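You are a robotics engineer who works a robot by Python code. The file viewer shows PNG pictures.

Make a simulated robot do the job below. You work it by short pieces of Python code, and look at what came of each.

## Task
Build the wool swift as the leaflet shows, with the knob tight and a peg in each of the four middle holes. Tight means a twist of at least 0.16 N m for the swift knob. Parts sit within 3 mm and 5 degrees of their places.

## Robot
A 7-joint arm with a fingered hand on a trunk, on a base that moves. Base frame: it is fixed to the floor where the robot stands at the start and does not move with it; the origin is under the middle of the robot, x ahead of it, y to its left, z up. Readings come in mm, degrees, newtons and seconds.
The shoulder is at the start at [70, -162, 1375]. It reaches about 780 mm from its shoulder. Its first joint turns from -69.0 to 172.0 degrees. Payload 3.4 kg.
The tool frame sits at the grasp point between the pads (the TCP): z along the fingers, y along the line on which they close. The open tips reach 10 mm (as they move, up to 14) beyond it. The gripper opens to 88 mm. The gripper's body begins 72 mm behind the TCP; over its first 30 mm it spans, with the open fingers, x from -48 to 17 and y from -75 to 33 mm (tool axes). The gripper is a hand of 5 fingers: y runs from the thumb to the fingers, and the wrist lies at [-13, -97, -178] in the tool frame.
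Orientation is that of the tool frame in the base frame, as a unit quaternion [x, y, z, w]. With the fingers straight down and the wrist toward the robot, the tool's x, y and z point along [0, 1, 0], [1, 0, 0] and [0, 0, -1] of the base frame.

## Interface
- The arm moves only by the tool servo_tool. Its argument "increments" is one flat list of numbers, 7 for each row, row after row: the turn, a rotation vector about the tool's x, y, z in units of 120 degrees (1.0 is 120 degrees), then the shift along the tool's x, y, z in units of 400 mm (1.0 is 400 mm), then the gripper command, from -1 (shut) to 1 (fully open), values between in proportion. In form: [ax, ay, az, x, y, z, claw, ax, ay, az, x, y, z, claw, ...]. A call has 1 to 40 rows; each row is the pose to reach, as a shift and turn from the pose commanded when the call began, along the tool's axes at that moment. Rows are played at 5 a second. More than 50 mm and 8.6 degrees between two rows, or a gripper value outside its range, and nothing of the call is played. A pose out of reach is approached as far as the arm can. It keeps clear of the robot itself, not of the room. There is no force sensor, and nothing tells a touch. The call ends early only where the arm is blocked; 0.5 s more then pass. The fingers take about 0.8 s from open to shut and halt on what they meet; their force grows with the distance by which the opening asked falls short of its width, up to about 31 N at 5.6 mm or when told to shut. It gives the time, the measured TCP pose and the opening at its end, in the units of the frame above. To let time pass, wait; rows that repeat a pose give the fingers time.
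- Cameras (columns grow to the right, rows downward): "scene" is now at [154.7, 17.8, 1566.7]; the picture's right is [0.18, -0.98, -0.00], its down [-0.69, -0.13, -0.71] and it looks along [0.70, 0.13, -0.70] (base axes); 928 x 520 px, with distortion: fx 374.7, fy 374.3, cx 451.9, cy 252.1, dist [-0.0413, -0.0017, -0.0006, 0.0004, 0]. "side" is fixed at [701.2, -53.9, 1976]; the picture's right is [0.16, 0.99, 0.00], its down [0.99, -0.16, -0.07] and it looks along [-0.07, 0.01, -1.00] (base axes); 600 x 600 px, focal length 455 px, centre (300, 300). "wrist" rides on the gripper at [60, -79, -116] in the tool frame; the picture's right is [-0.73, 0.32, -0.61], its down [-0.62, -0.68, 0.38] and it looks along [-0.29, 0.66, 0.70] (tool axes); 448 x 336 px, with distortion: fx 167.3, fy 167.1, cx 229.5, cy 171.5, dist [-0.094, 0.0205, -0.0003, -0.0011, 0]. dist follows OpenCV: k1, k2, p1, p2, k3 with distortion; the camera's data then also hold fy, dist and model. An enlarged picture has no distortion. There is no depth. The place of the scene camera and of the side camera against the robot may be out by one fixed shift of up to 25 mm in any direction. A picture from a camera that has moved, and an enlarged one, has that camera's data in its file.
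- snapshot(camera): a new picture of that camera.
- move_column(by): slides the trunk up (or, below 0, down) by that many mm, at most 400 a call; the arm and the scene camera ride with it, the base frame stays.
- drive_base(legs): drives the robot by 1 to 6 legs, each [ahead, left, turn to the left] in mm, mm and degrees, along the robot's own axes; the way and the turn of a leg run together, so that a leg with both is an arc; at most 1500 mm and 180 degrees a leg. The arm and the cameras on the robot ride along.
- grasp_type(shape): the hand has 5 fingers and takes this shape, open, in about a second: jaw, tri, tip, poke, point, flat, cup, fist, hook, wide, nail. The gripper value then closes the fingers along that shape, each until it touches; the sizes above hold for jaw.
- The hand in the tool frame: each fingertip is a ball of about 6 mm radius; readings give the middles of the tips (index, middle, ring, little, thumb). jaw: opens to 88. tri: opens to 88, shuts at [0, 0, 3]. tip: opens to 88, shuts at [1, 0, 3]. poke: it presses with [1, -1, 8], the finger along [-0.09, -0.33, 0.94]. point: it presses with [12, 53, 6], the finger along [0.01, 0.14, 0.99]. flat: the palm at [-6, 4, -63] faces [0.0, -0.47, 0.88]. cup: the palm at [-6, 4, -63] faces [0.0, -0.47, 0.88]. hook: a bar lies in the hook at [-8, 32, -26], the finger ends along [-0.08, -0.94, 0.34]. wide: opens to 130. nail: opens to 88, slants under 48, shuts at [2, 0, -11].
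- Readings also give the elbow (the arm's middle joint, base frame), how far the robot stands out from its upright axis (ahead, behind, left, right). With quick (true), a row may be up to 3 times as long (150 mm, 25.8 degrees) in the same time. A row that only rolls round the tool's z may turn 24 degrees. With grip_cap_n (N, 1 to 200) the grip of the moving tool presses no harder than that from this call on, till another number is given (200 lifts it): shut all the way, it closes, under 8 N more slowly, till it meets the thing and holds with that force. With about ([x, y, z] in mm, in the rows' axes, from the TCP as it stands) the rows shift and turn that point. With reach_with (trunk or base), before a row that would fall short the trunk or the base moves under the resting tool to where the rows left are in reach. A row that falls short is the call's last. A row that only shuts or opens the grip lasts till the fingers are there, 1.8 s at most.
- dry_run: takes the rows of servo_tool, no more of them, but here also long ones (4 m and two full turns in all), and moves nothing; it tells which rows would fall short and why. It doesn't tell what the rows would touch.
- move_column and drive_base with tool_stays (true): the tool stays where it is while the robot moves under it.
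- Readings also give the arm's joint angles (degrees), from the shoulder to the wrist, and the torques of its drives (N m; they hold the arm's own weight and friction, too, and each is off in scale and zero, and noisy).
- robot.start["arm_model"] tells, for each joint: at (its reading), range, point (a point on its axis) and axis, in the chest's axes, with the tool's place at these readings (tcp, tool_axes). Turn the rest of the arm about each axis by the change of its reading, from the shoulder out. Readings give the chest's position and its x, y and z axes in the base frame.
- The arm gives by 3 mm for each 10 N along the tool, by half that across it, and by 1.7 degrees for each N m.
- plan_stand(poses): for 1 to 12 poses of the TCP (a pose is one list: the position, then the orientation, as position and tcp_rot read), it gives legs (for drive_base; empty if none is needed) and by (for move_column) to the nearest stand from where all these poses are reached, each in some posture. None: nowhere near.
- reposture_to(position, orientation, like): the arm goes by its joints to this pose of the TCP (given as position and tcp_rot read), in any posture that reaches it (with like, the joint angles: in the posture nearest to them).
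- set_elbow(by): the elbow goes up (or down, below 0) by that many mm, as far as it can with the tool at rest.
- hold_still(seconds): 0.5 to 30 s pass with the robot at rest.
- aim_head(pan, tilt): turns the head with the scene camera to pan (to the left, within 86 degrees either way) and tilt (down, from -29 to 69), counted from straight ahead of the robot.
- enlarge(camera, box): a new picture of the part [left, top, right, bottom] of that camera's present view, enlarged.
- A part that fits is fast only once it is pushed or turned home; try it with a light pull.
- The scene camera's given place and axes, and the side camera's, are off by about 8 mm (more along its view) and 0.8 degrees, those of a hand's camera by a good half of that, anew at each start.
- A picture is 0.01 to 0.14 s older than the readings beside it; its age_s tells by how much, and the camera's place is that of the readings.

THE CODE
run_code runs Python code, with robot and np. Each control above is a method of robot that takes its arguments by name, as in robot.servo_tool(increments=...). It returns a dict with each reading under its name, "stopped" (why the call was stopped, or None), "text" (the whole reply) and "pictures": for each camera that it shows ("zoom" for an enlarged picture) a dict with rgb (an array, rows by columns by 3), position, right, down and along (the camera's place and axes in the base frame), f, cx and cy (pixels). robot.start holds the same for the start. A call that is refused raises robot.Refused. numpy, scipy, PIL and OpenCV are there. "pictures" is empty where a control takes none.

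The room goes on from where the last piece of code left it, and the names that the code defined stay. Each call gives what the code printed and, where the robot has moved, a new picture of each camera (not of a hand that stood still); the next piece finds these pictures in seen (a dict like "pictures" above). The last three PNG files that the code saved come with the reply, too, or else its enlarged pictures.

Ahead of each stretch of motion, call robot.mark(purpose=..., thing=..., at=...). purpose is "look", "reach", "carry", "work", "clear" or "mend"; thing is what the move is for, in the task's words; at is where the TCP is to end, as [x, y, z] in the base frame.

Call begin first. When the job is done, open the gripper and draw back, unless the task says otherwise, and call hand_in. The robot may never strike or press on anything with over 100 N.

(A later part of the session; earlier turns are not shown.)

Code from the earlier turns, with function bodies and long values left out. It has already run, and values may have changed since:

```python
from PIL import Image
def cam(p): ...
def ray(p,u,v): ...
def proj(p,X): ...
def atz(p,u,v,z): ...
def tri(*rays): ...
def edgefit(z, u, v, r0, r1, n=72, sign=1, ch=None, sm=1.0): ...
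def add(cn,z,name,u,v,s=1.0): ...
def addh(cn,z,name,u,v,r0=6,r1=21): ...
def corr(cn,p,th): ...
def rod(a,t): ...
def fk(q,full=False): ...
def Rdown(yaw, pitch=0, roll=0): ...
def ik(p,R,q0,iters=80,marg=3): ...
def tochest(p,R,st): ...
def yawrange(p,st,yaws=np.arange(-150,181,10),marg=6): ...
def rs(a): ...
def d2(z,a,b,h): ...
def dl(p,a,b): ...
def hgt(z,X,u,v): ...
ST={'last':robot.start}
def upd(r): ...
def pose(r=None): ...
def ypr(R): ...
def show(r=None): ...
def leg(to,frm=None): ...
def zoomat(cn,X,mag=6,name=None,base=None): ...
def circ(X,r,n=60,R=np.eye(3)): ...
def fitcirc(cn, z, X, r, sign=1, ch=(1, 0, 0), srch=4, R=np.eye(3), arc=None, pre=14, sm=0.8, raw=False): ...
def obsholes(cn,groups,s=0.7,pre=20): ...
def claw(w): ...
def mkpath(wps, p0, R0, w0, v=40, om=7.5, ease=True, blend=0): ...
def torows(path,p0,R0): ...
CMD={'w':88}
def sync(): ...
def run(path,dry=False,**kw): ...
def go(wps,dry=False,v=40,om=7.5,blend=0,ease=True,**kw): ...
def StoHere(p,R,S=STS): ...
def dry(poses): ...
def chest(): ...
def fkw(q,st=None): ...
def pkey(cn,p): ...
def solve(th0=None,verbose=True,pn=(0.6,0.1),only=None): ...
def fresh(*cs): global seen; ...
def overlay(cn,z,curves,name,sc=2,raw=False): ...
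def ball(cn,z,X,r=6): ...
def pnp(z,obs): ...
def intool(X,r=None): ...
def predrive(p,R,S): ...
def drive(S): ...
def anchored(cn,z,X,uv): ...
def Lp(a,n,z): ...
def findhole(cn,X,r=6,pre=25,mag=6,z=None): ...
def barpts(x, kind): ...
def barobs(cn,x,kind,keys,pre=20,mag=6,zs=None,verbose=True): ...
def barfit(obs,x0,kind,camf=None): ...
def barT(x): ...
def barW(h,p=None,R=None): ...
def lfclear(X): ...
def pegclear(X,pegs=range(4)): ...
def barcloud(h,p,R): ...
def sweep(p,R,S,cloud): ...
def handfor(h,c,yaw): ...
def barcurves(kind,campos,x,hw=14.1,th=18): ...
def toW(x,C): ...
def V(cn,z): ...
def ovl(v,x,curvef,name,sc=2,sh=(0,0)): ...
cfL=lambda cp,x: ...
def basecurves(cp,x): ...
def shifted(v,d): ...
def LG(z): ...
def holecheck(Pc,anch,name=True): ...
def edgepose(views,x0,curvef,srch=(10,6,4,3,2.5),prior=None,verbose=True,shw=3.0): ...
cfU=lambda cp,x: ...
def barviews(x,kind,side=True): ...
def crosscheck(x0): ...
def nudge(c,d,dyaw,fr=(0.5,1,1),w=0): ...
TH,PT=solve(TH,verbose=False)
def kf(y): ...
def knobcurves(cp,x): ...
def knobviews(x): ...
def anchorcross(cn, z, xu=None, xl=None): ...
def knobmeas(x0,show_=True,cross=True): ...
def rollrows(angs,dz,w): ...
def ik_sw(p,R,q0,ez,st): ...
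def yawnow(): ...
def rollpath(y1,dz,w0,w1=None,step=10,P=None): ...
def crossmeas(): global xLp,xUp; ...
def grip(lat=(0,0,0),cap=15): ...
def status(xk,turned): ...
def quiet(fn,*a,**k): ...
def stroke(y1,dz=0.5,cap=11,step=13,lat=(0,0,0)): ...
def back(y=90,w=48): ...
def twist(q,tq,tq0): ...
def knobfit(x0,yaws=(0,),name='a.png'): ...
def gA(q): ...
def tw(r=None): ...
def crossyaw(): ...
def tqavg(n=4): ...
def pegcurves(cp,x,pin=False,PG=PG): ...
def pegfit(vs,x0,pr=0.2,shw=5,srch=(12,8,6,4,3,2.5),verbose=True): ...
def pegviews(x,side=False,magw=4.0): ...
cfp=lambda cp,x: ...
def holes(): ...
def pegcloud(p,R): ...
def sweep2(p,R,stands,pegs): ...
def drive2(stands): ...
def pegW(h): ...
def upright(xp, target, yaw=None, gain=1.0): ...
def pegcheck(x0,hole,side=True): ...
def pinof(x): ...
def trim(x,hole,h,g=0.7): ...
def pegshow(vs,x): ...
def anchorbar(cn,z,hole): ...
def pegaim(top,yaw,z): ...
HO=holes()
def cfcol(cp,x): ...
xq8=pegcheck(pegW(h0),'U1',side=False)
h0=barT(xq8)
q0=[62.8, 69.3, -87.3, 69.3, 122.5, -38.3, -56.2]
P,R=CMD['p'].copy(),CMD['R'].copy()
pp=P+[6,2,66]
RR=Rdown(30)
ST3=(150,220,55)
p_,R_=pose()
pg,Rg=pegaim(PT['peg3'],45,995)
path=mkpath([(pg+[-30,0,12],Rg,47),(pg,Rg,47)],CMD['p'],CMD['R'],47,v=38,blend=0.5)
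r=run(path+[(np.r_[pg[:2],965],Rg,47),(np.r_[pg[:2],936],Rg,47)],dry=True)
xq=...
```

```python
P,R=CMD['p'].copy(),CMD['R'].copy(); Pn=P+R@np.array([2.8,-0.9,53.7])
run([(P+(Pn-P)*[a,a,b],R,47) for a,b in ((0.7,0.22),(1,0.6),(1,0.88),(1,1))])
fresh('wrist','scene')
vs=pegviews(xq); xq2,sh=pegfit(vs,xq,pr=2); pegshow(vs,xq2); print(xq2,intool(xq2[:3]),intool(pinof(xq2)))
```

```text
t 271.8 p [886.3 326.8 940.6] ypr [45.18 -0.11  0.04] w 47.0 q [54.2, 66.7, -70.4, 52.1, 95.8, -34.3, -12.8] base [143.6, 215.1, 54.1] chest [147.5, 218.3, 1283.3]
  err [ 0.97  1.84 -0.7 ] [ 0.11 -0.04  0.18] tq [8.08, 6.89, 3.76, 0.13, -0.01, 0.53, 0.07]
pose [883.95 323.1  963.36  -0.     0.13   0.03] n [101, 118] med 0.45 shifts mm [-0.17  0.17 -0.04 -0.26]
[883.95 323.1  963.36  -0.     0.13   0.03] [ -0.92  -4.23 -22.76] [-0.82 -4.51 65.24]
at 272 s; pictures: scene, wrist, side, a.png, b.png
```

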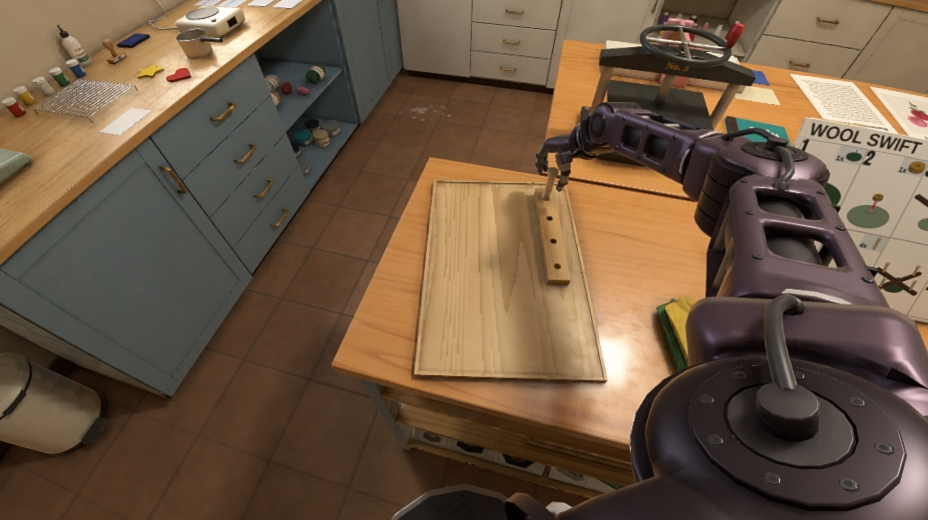

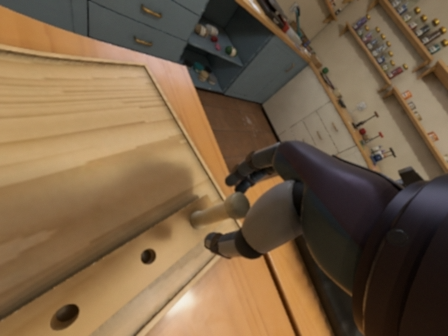

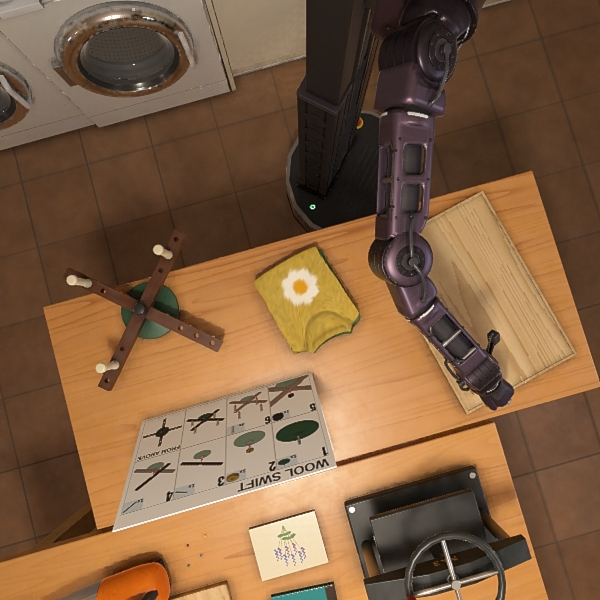

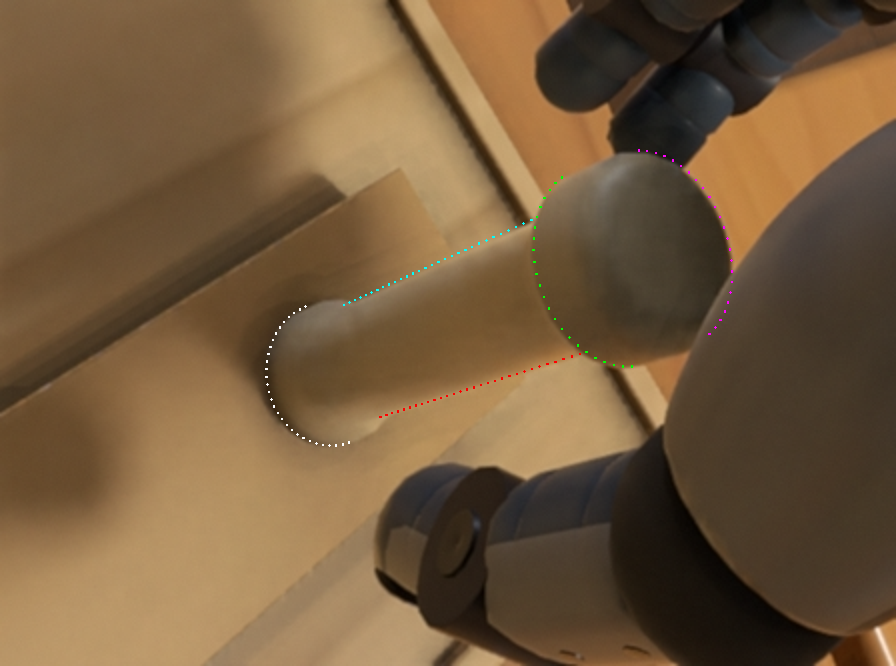

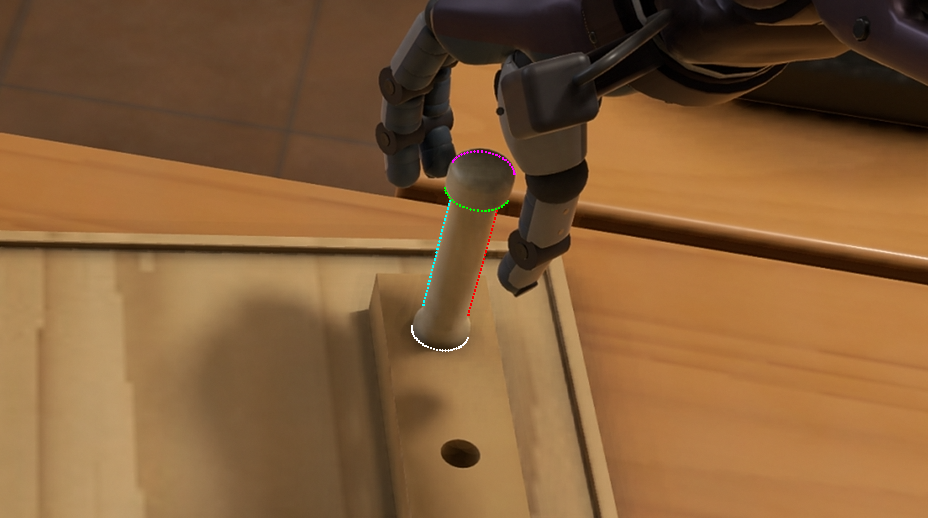

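```python
P,R=CMD['p'].copy(),CMD['R'].copy(); P=P+R@np.array([-1.3,-0.8,2.2])
run([(P,R,30),(P,R,0),(P,R,0),(P,R,0)],grip_cap_n=12)
print(ST['last']['fingertips'])
fresh('wrist','scene')
vs=pegviews(xq2); xq3,sh=pegfit(vs,xq2,pr=0.2); pegshow(vs,xq3); print(xq3,intool(xq3[:3]),intool(pinof(xq3)))
```

```text
t 275.2 p [886.1 322.8 938.8] ypr [45.18 -0.11  0.04] w 6.8 q [53.7, 66.8, -70.2, 52.0, 96.3, -34.1, -13.4] base [143.6, 215.1, 54.1] chest [147.5, 218.3, 1283.3]
  err [ 0.42 -0.68 -0.3 ] [ 0.11 -0.04  0.18] tq [7.73, 7.92, 3.92, 0.25, 0.14, 0.5, -0.03]
[[6.6, 8.2, 3.4], [-7.9, 7.6, 2.7], [-21.0, -3.6, -54.9], [-31.6, -5.2, -58.5], [-0.8, -13.1, 2.4]]
pose [882.58 321.53 965.91  -0.     0.36   0.34] n [75, 93] med 0.56 shifts mm [-0.12 -0.13  0.17 -0.04]
[882.58 321.53 965.91  -0.     0.36   0.34] [  1.62  -3.33 -27.11] [ 2.32 -3.5  60.88]
at 275 s; pictures: scene, wrist, side, a.png, b.png
```

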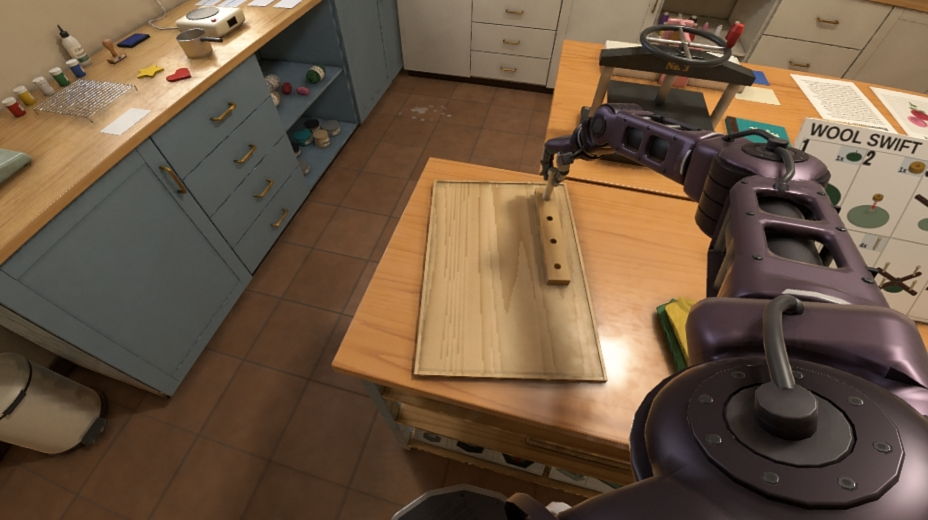

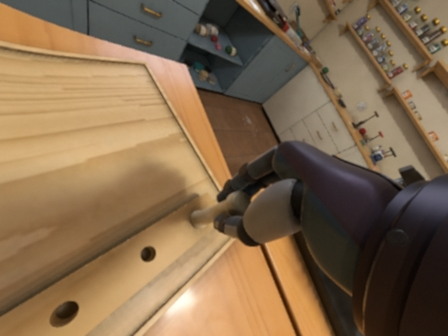

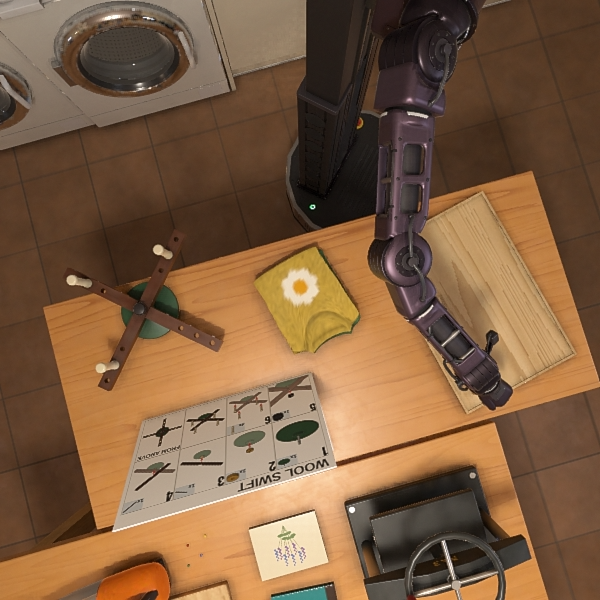

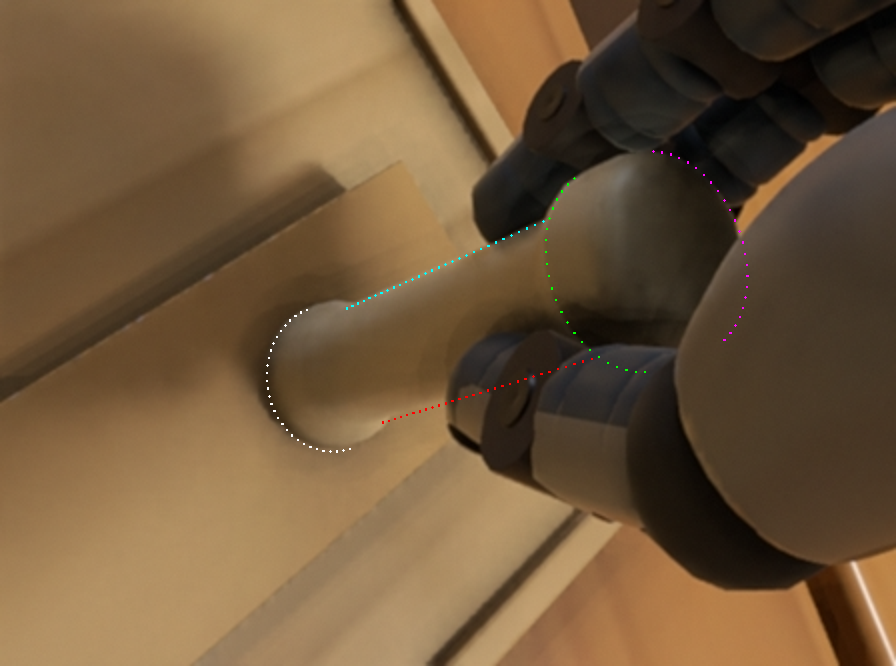

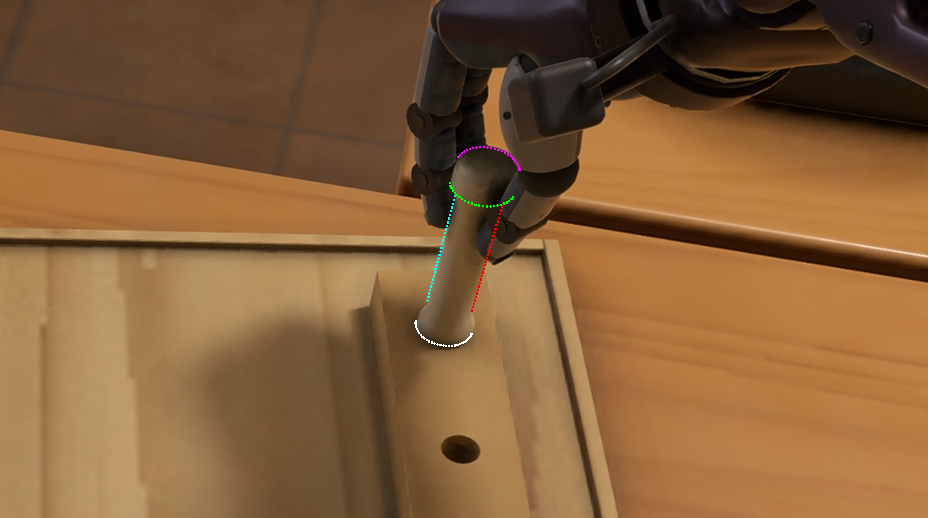

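```python
robot.mark(purpose='carry',thing='fourth peg',at=[688.,-302.,972.])
h0=barT(xq3)
P,R=CMD['p'].copy(),CMD['R'].copy()
run([(P+[0,0,z],R,0) for z in (2,6,11,17,24)],grip_cap_n=12)
print(ST['last']['fingertips'])
fresh('wrist','scene')
x=pegW(h0); vs=pegviews(x); xq4,sh=edgepose(vs,x,cfp,srch=(18,12,8,6,4,3,2.5),prior=np.array([0,0,0,100,.2,.2]),shw=5); pegshow(vs,xq4); print(xq4,intool(xq4[:3]),intool(pinof(xq4)))
SL1=(145,20,14)
ph,Rh=pegaim(HO['L1'],37,1030); pp,RR=predrive(ph,Rh,SL1); print(pp,ypr(RR))
for st in ([SL1],[(135,120,34),SL1]): print(sweep2(pp,RR,st,[]))
P,R=CMD['p'].copy(),CMD['R'].copy()
path=mkpath([(pp,RR,0)],P,R,0,v=30,om=6)
r=run(path,dry=True)
q,o=ik(*tochest(*pegaim(HO['L1'],37,970),(*SL1,1285)),q0); print(q,o)
```

```text
t 276.6 p [886.3 322.2 964.6] ypr [45.18 -0.11  0.04] w 7.4 q [56.2, 69.3, -70.1, 55.9, 93.3, -36.8, -9.8] base [143.6, 215.1, 54.1] chest [147.4, 218.2, 1283.3]
  err [ 0.62 -1.28  1.5 ] [ 0.11 -0.04  0.18] tq [8.37, 6.36, 4.33, -0.2, 0.16, 0.48, -0.01]
[[6.6, 8.2, 3.4], [-7.9, 7.6, 2.7], [-21.0, -3.6, -54.9], [-31.6, -5.2, -58.5], [-1.2, -12.5, 3.1]]
pose [885.19 322.67 988.64   0.     0.25  -1.48] n [92, 113] med 0.47 shifts mm [ 0.25 -0.14 -0.02  0.22]
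[885.19 322.67 988.64   0.     0.25  -1.48] [  1.14  -0.4  -24.04] [-0.26 -2.45 63.93]
[ 767.45  318.08 1030.  ] [77.1  0.   0. ]
[ 75.29 999.    40.16]
[ 94.69 999.    48.39]
7 rows: every row is in reach
fingertips at the last pose, as now bent (base frame): [[763.0, 327.0, 1026.0], [777.0, 323.0, 1027.0], [787.0, 309.0, 1085.0], [797.0, 306.0, 1089.0], [765.0, 305.0, 1028.0]]
[ 65.48  83.35 -90.39  82.91 116.35 -33.18 -41.4 ] True
at 277 s; pictures: scene, wrist, side, a.png, b.png
```

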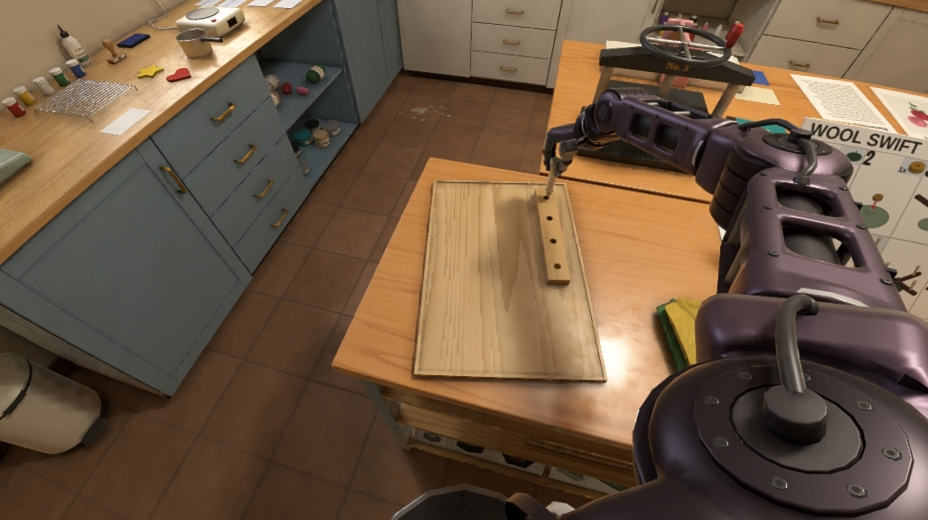

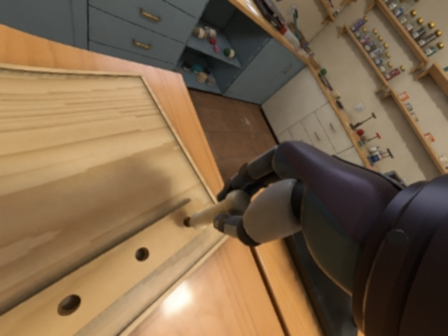

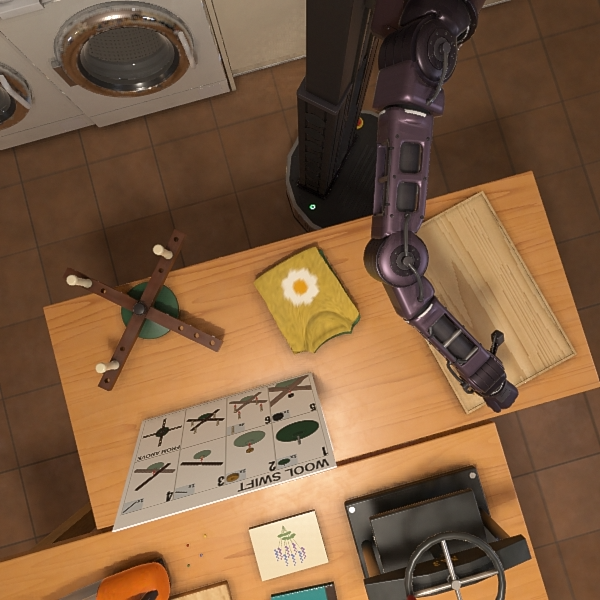

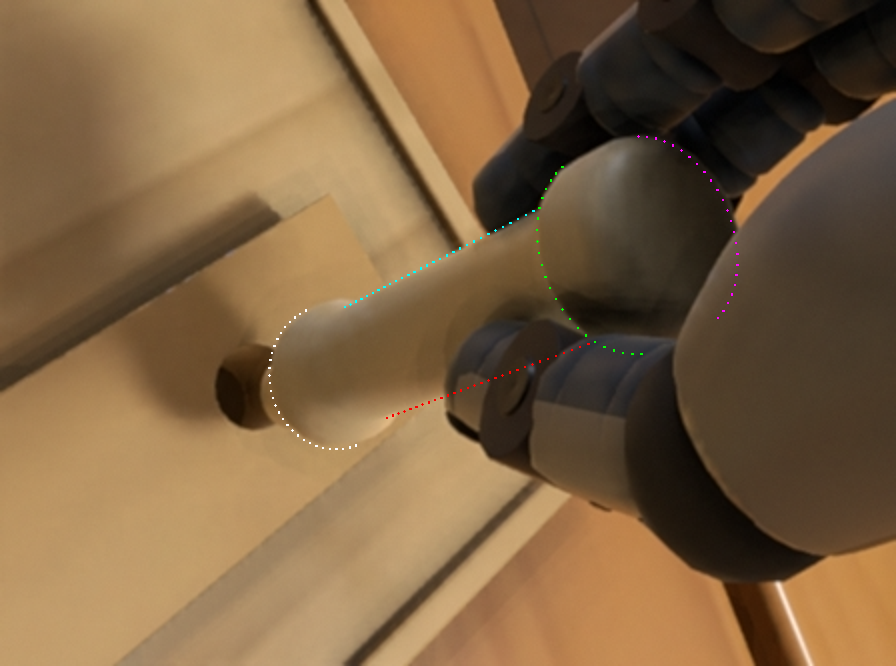

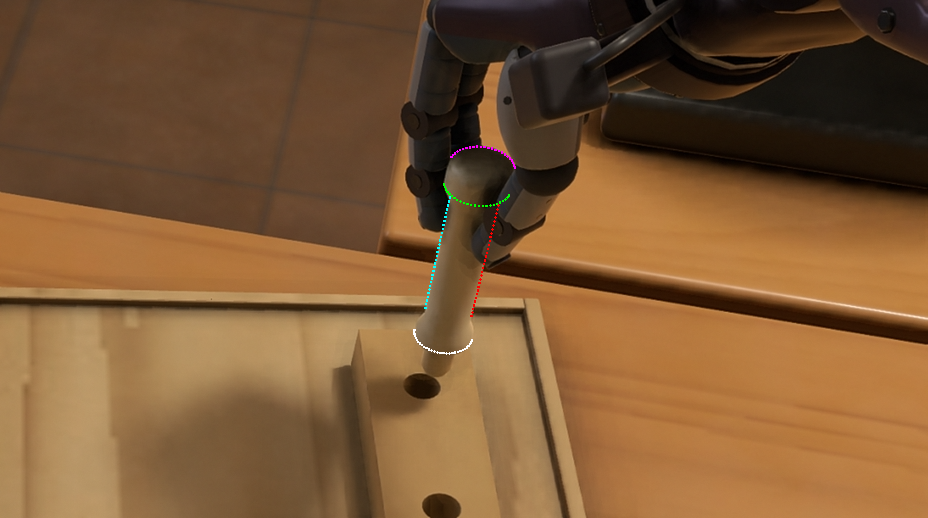

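```python
h0=barT(xq4)
run(path,grip_cap_n=12)
drive2([SL1]); CMD['w']=0
fresh('wrist','scene','side')
vsx=crossmeas(); HO=holes(); print(HO)
xq6=pegcheck(pegW(h0),'L1',side=False)
z=zoomat('side',HO['L1']+[0,0,20],name='c.png')
```

```text
t 278.6 p [ 768.6  317.4 1033.5] ypr [77.37 -0.14 -0.22] w 7.3 q [52.3, 87.9, -65.5, 89.0, 108.2, -43.5, -32.6] base [143.6, 215.1, 54.1] chest [147.4, 218.1, 1283.3]
  err [ 1.15 -0.68  3.5 ] [ 0.09 -0.24  0.27] tq [5.62, 6.97, 4.97, -0.29, 0.32, 0.38, -0.01]
t 280.9 p [ 693.5 -283.8 1033.1] ypr [38.56 -0.21  0.1 ] w 7.3 q [52.3, 87.9, -65.5, 89.2, 108.2, -43.4, -32.4] base [148.9, 26.5, 15.6] chest [147.3, 26.4, 1284.2]
pose [ 606.9  -420.17  922.09  -33.88    0.27   -0.31] n [416, 415] med 0.24 shifts mm [ 0.23 -0.26  0.1  -0.26]
pose [ 606.31 -419.58  923.46 -124.01   -0.05    0.07] n [526, 310] med 0.41 shifts mm [ 0.27 -0.04  0.3   0.25]
{'U4': array([ 723.13, -498.21,  921.44]), 'L4': array([ 527.99, -535.62,  923.58]), 'U1': array([ 490.67, -342.12,  922.75]), 'L1': array([ 684.63, -303.53,  923.34])}
pose [ 693.27 -282.65 1055.67    0.      1.86   -0.86] n [112, 115] med 0.41 shifts mm [0.29 0.05 0.   0.23]
anchors [ 0.71 -0.31  0.63 -0.14  0.16 -0.14] 
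PIN-hole [ 5.79 19.56 44.39] tilt [ 1.86 -0.86] in tool [  1.08   0.62 -22.57] [ 1.68 -2.75 65.37]
at 281 s; pictures: scene, wrist, side, a.png, b.png, c.png
```

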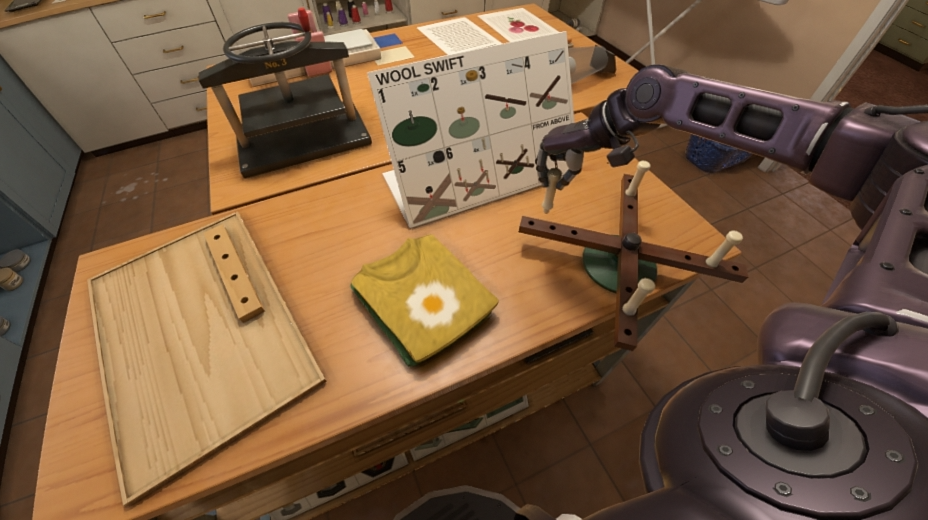

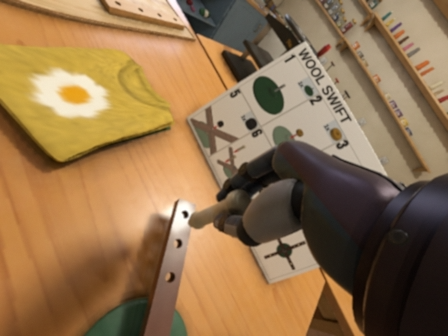

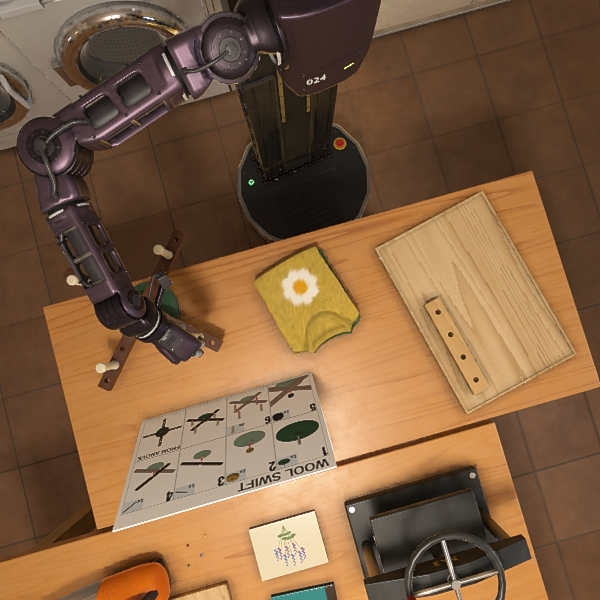

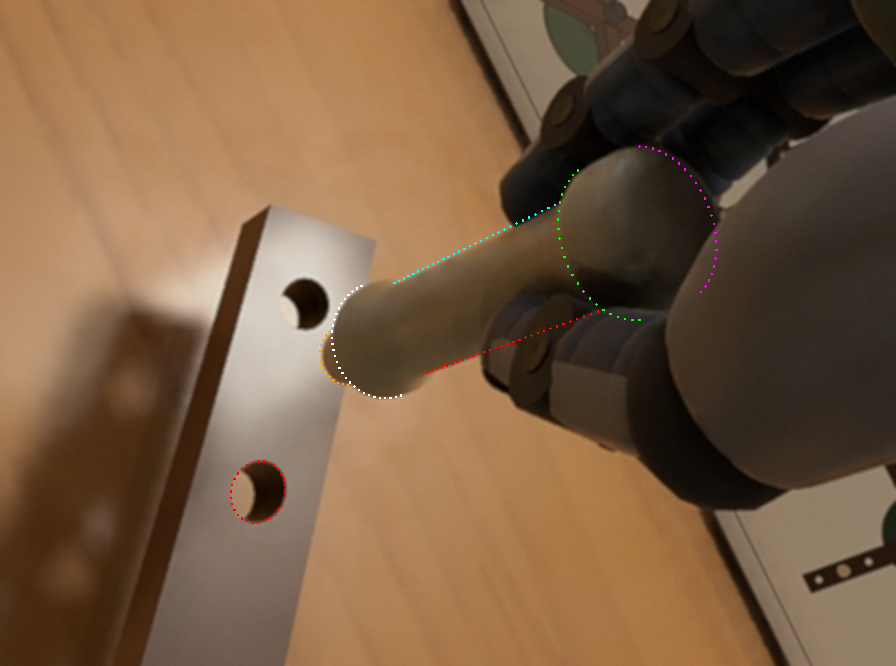

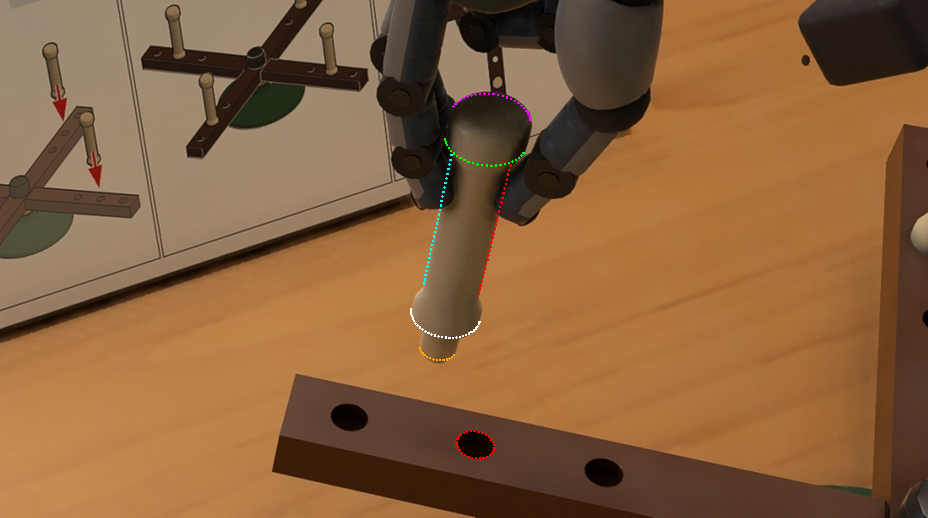

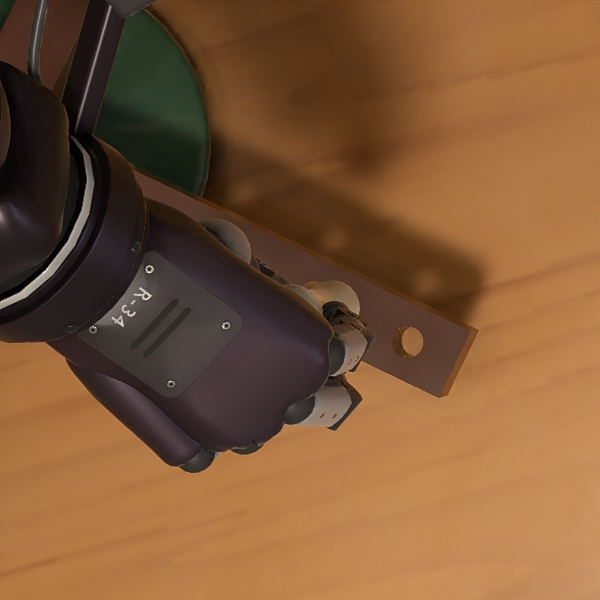

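```python
h0=barT(xq6)
Pn,Rn=upright(xq6,HO['L1']+[0,0,5.5])
path=mkpath([(Pn+[0,0,12],Rn,0),(Pn,Rn,0)],CMD['p'],CMD['R'],0,v=14,om=2)
run(path,grip_cap_n=12)
xq7=pegcheck(pegW(h0),'L1',side=False)
def sidechk(x,hole):
    v,mv=anchorbar('side',zoomat('side',HO[hole]+[0,0,20]),hole); print(mv)
    x_,sh=edgepose([v],x,cfcol,srch=(6,4,3,2.5),prior=np.array([1000.]*6),shw=0.1)
    cc=dict(v[0]); cc['rgb']=v[1]; overlay(None,cc,[toW(x,C) for C in cfp(cc['position'],x)]+[circ(HO[hole],5.85,30)],'t.png',sc=1,raw=True)
    Image.open('t.png').crop((225,225,375,375)).resize((750,750),Image.BICUBIC).save('c.png')
sidechk(xq7,'L1')
Image.open('a.png').save('a.png'); Image.open('b.png').save('b.png')
```

```text
t 282.3 p [ 684.3 -302.9  993. ] ypr [38.67 -2.2  -0.34] w 7.3 q [46.7, 88.5, -69.1, 85.5, 119.8, -34.9, -46.0] base [149.0, 26.5, 15.6] chest [146.8, 26.3, 1284.6]
  err [-1.29  1.44 -1.27] [0.04 0.02 0.1 ] tq [4.69, 8.64, 4.56, 0.06, 0.35, 0.47, -0.03]
pose [ 683.64 -303.79 1017.37    0.      0.32    0.47] n [107, 127] med 0.46 shifts mm [ 0.23  0.1  -0.04  0.16]
anchors [ 0.06  0.2   0.13 -0.03 -0.   -0.02] 
PIN-hole [-1.48  0.47  6.03] tilt [0.32 0.47] in tool [ -0.43  -0.14 -24.39] [ 0.97 -3.45 63.54]
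[-0.12 -0.16  0.01]
pose [ 683.64 -303.79 1017.37    0.      0.32    0.47] n [23] med 0.23 shifts mm [-0.02  0.38]
at 282 s; pictures: scene, wrist, side, c.png, a.png, b.png
```

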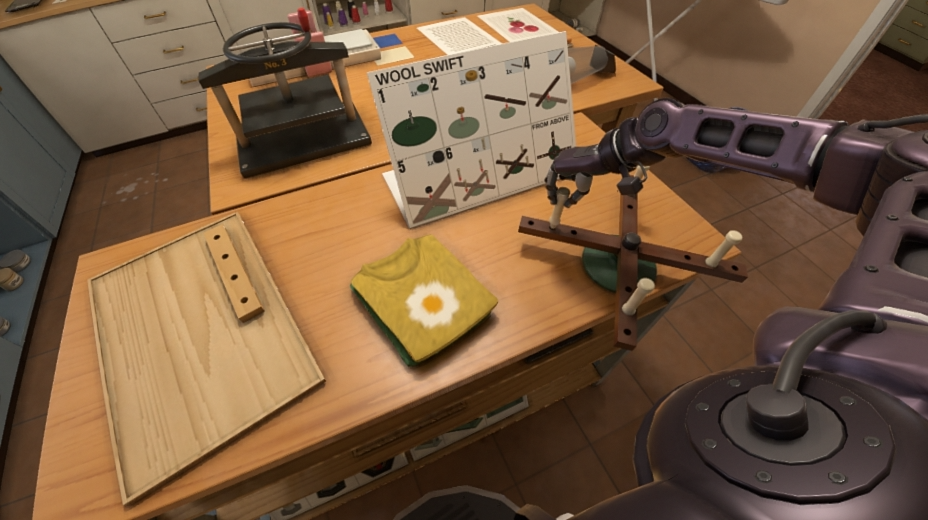

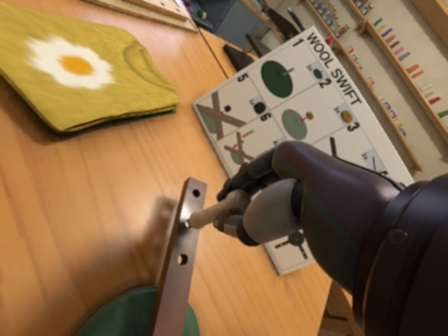

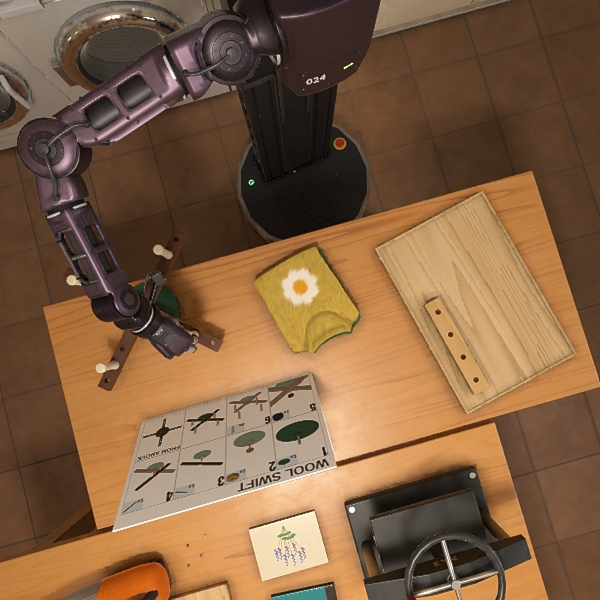

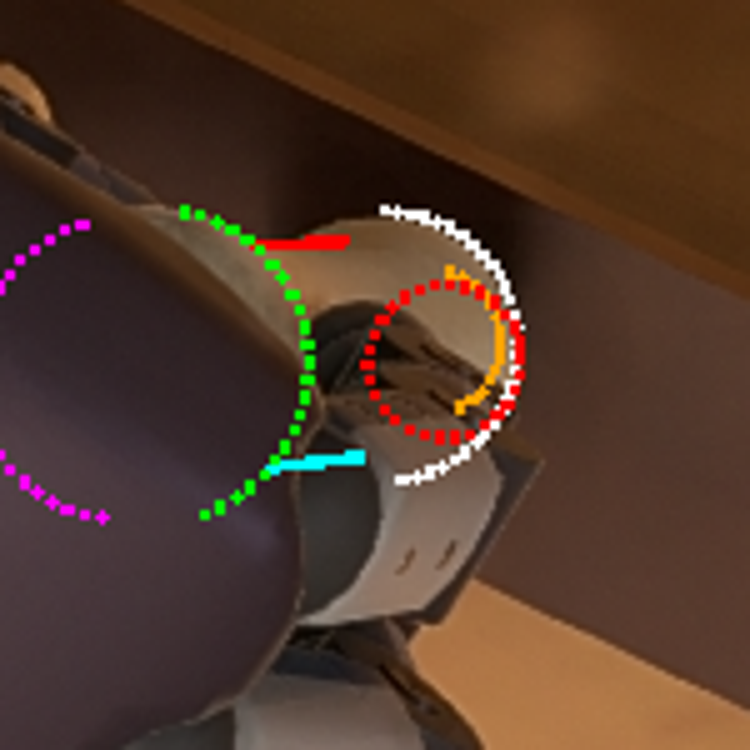

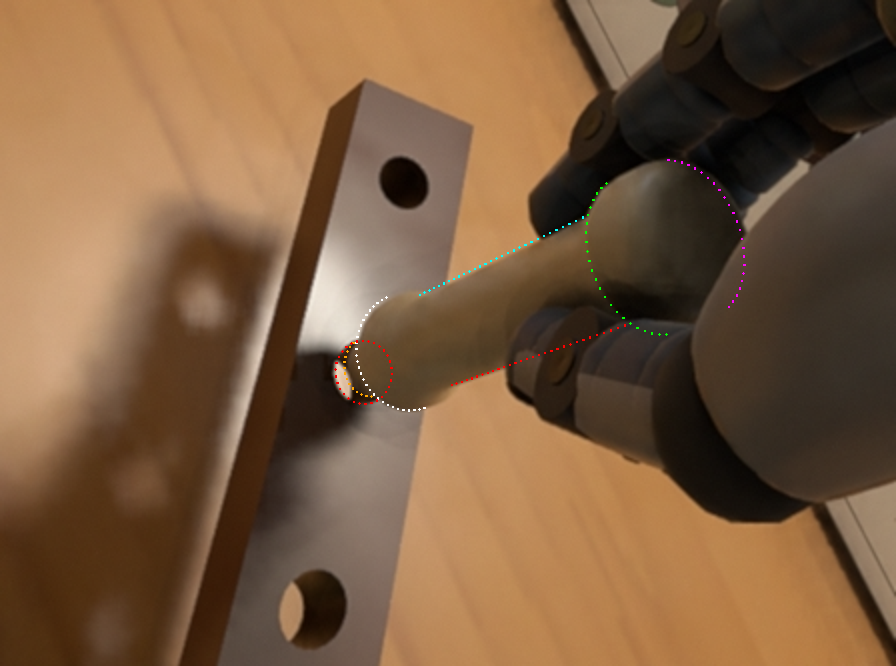

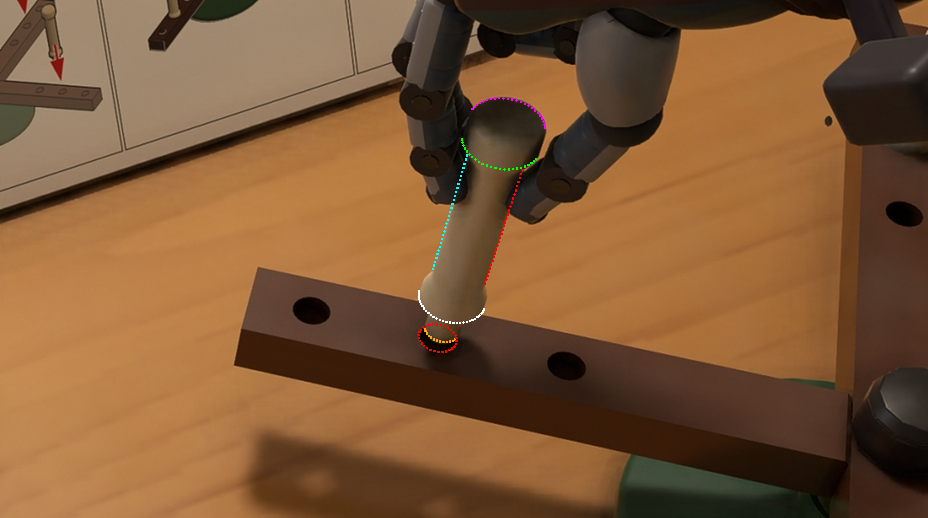

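```python
h0=barT(xq7)
P,R=CMD['p'].copy(),CMD['R'].copy(); d=np.array([0.95,-0.3,0])
run([(P+d*0.7+[0,0,-1.8],R,0),(P+d+[0,0,-3.3],R,0)],grip_cap_n=12)
xq7=pegcheck(pegW(h0),'L1',side=False)
sidechk(xq7,'L1')
Image.open('a.png').save('a.png'); Image.open('b.png').save('b.png')
```

```text
t 283.0 p [ 686.2 -303.8  991.7] ypr [38.67 -2.2  -0.34] w 6.8 q [46.6, 87.8, -69.1, 84.7, 120.0, -35.0, -46.6] base [149.0, 26.5, 15.6] chest [146.9, 26.3, 1284.6]
  err [-0.34  0.84  0.73] [0.04 0.02 0.1 ] tq [5.25, 8.27, 4.71, -0.31, 0.21, 0.39, 0.03]
pose [ 685.79 -304.43 1014.47    0.      0.75    0.62] n [114, 128] med 0.46 shifts mm [ 0.21  0.13 -0.06  0.15]
anchors [ 0.41  0.12  0.48 -0.04 -0.04 -0.02] 
PIN-hole [0.01 0.06 3.14] tilt [0.75 0.62] in tool [ -0.37   0.16 -22.78] [ 1.62 -3.52 65.12]
[-0.14 -0.2   0.01]
pose [ 685.79 -304.43 1014.47    0.      0.75    0.62] n [25] med 0.08 shifts mm [-0.31  0.45]
at 283 s; pictures: scene, wrist, side, c.png, a.png, b.png
```

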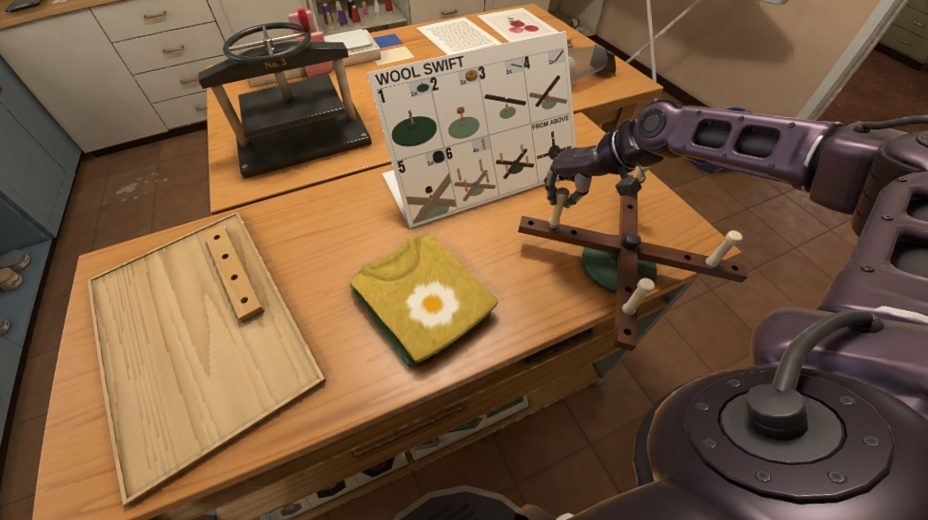

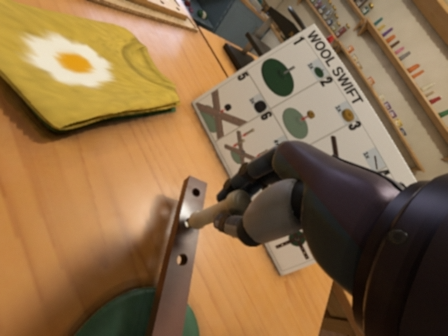

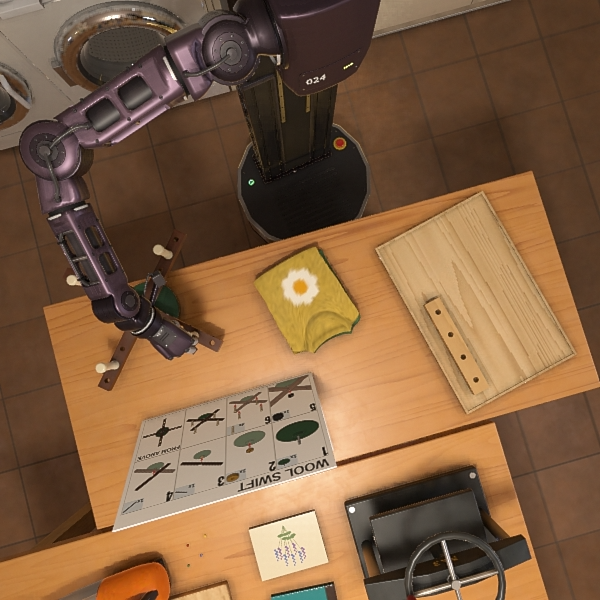

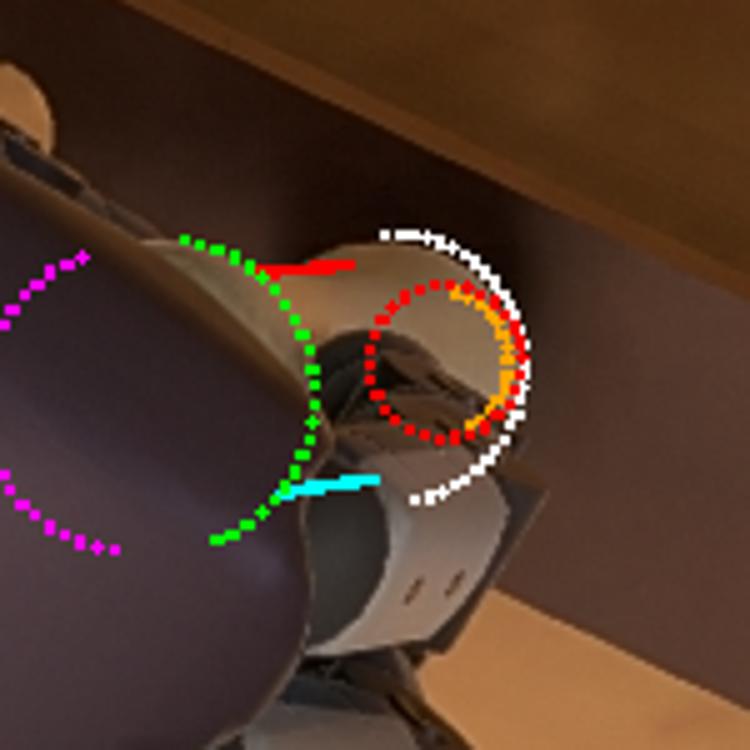

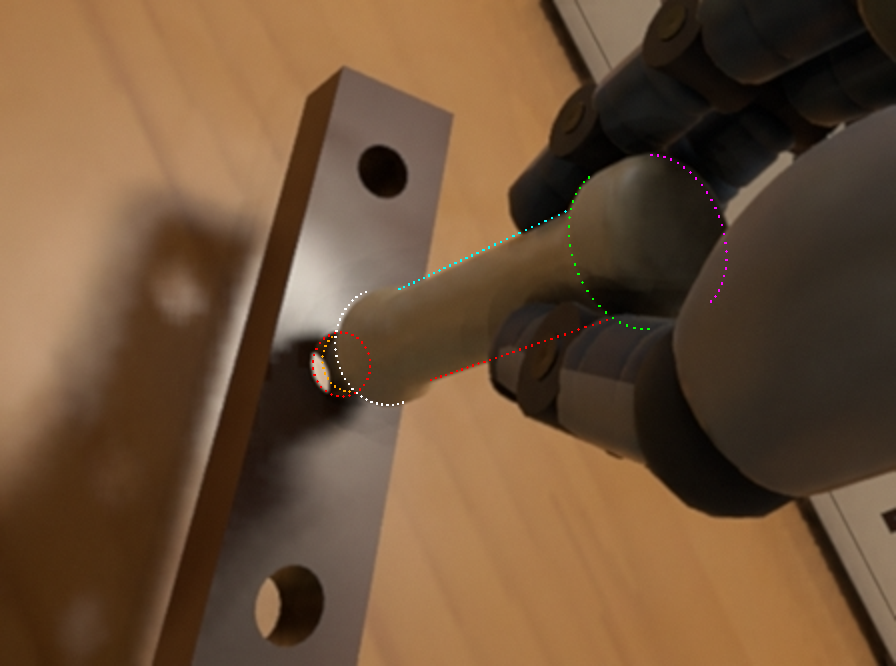

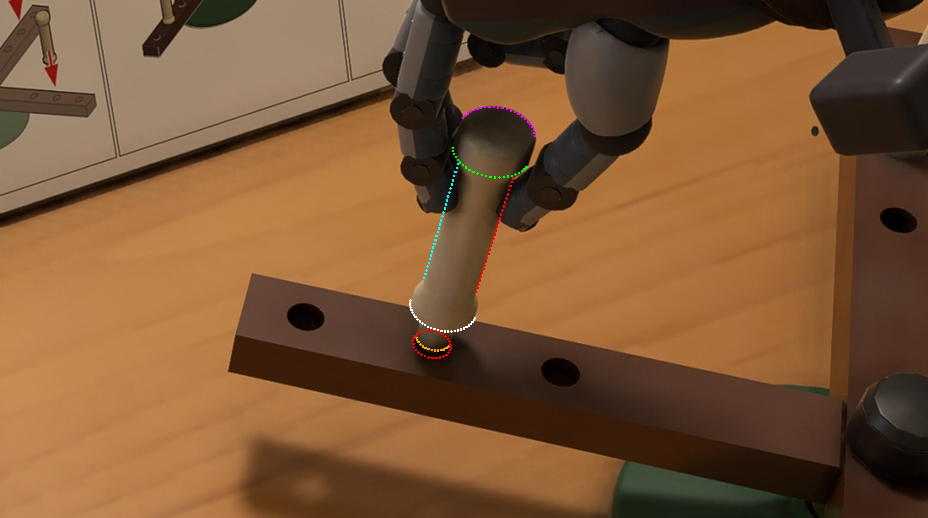

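```python
h0=barT(xq7)
P,R=CMD['p'].copy(),CMD['R'].copy(); d=np.array([-0.1,0.1,0])
run([(P+d+[0,0,-z],R,0) for z in (2,4.7,7.5)],grip_cap_n=12)
print(tw())
xq8=pegcheck(pegW(h0),'L1',side=False)
```

```text
t 284.0 p [ 687.7 -302.6  983.2] ypr [38.82 -2.2  -0.34] w 6.8 q [45.9, 87.2, -69.5, 84.1, 120.7, -34.1, -47.6] base [149.0, 26.5, 15.6] chest [146.9, 26.4, 1284.6]
  err [ 1.26  1.94 -0.27] [0.04 0.02 0.25] tq [4.97, 8.58, 4.71, -0.12, 0.22, 0.45, 0.02]
(-0.021, array([-0.1,  0.4, -0.2]))
pose [ 685.86 -304.11 1007.69    0.      1.23    0.93] n [96, 110] med 0.44 shifts mm [ 0.16  0.19 -0.15  0.1 ]
anchors [ 0.26  0.97  0.57 -0.11 -0.02 -0.08] 
PIN-hole [-0.65  0.85 -3.62] tilt [1.23 0.93] in tool [ -0.17  -1.44 -24.57] [ 2.66 -5.39 63.3 ]
at 284 s; pictures: scene, wrist, side, t.png, a.png, b.png
```

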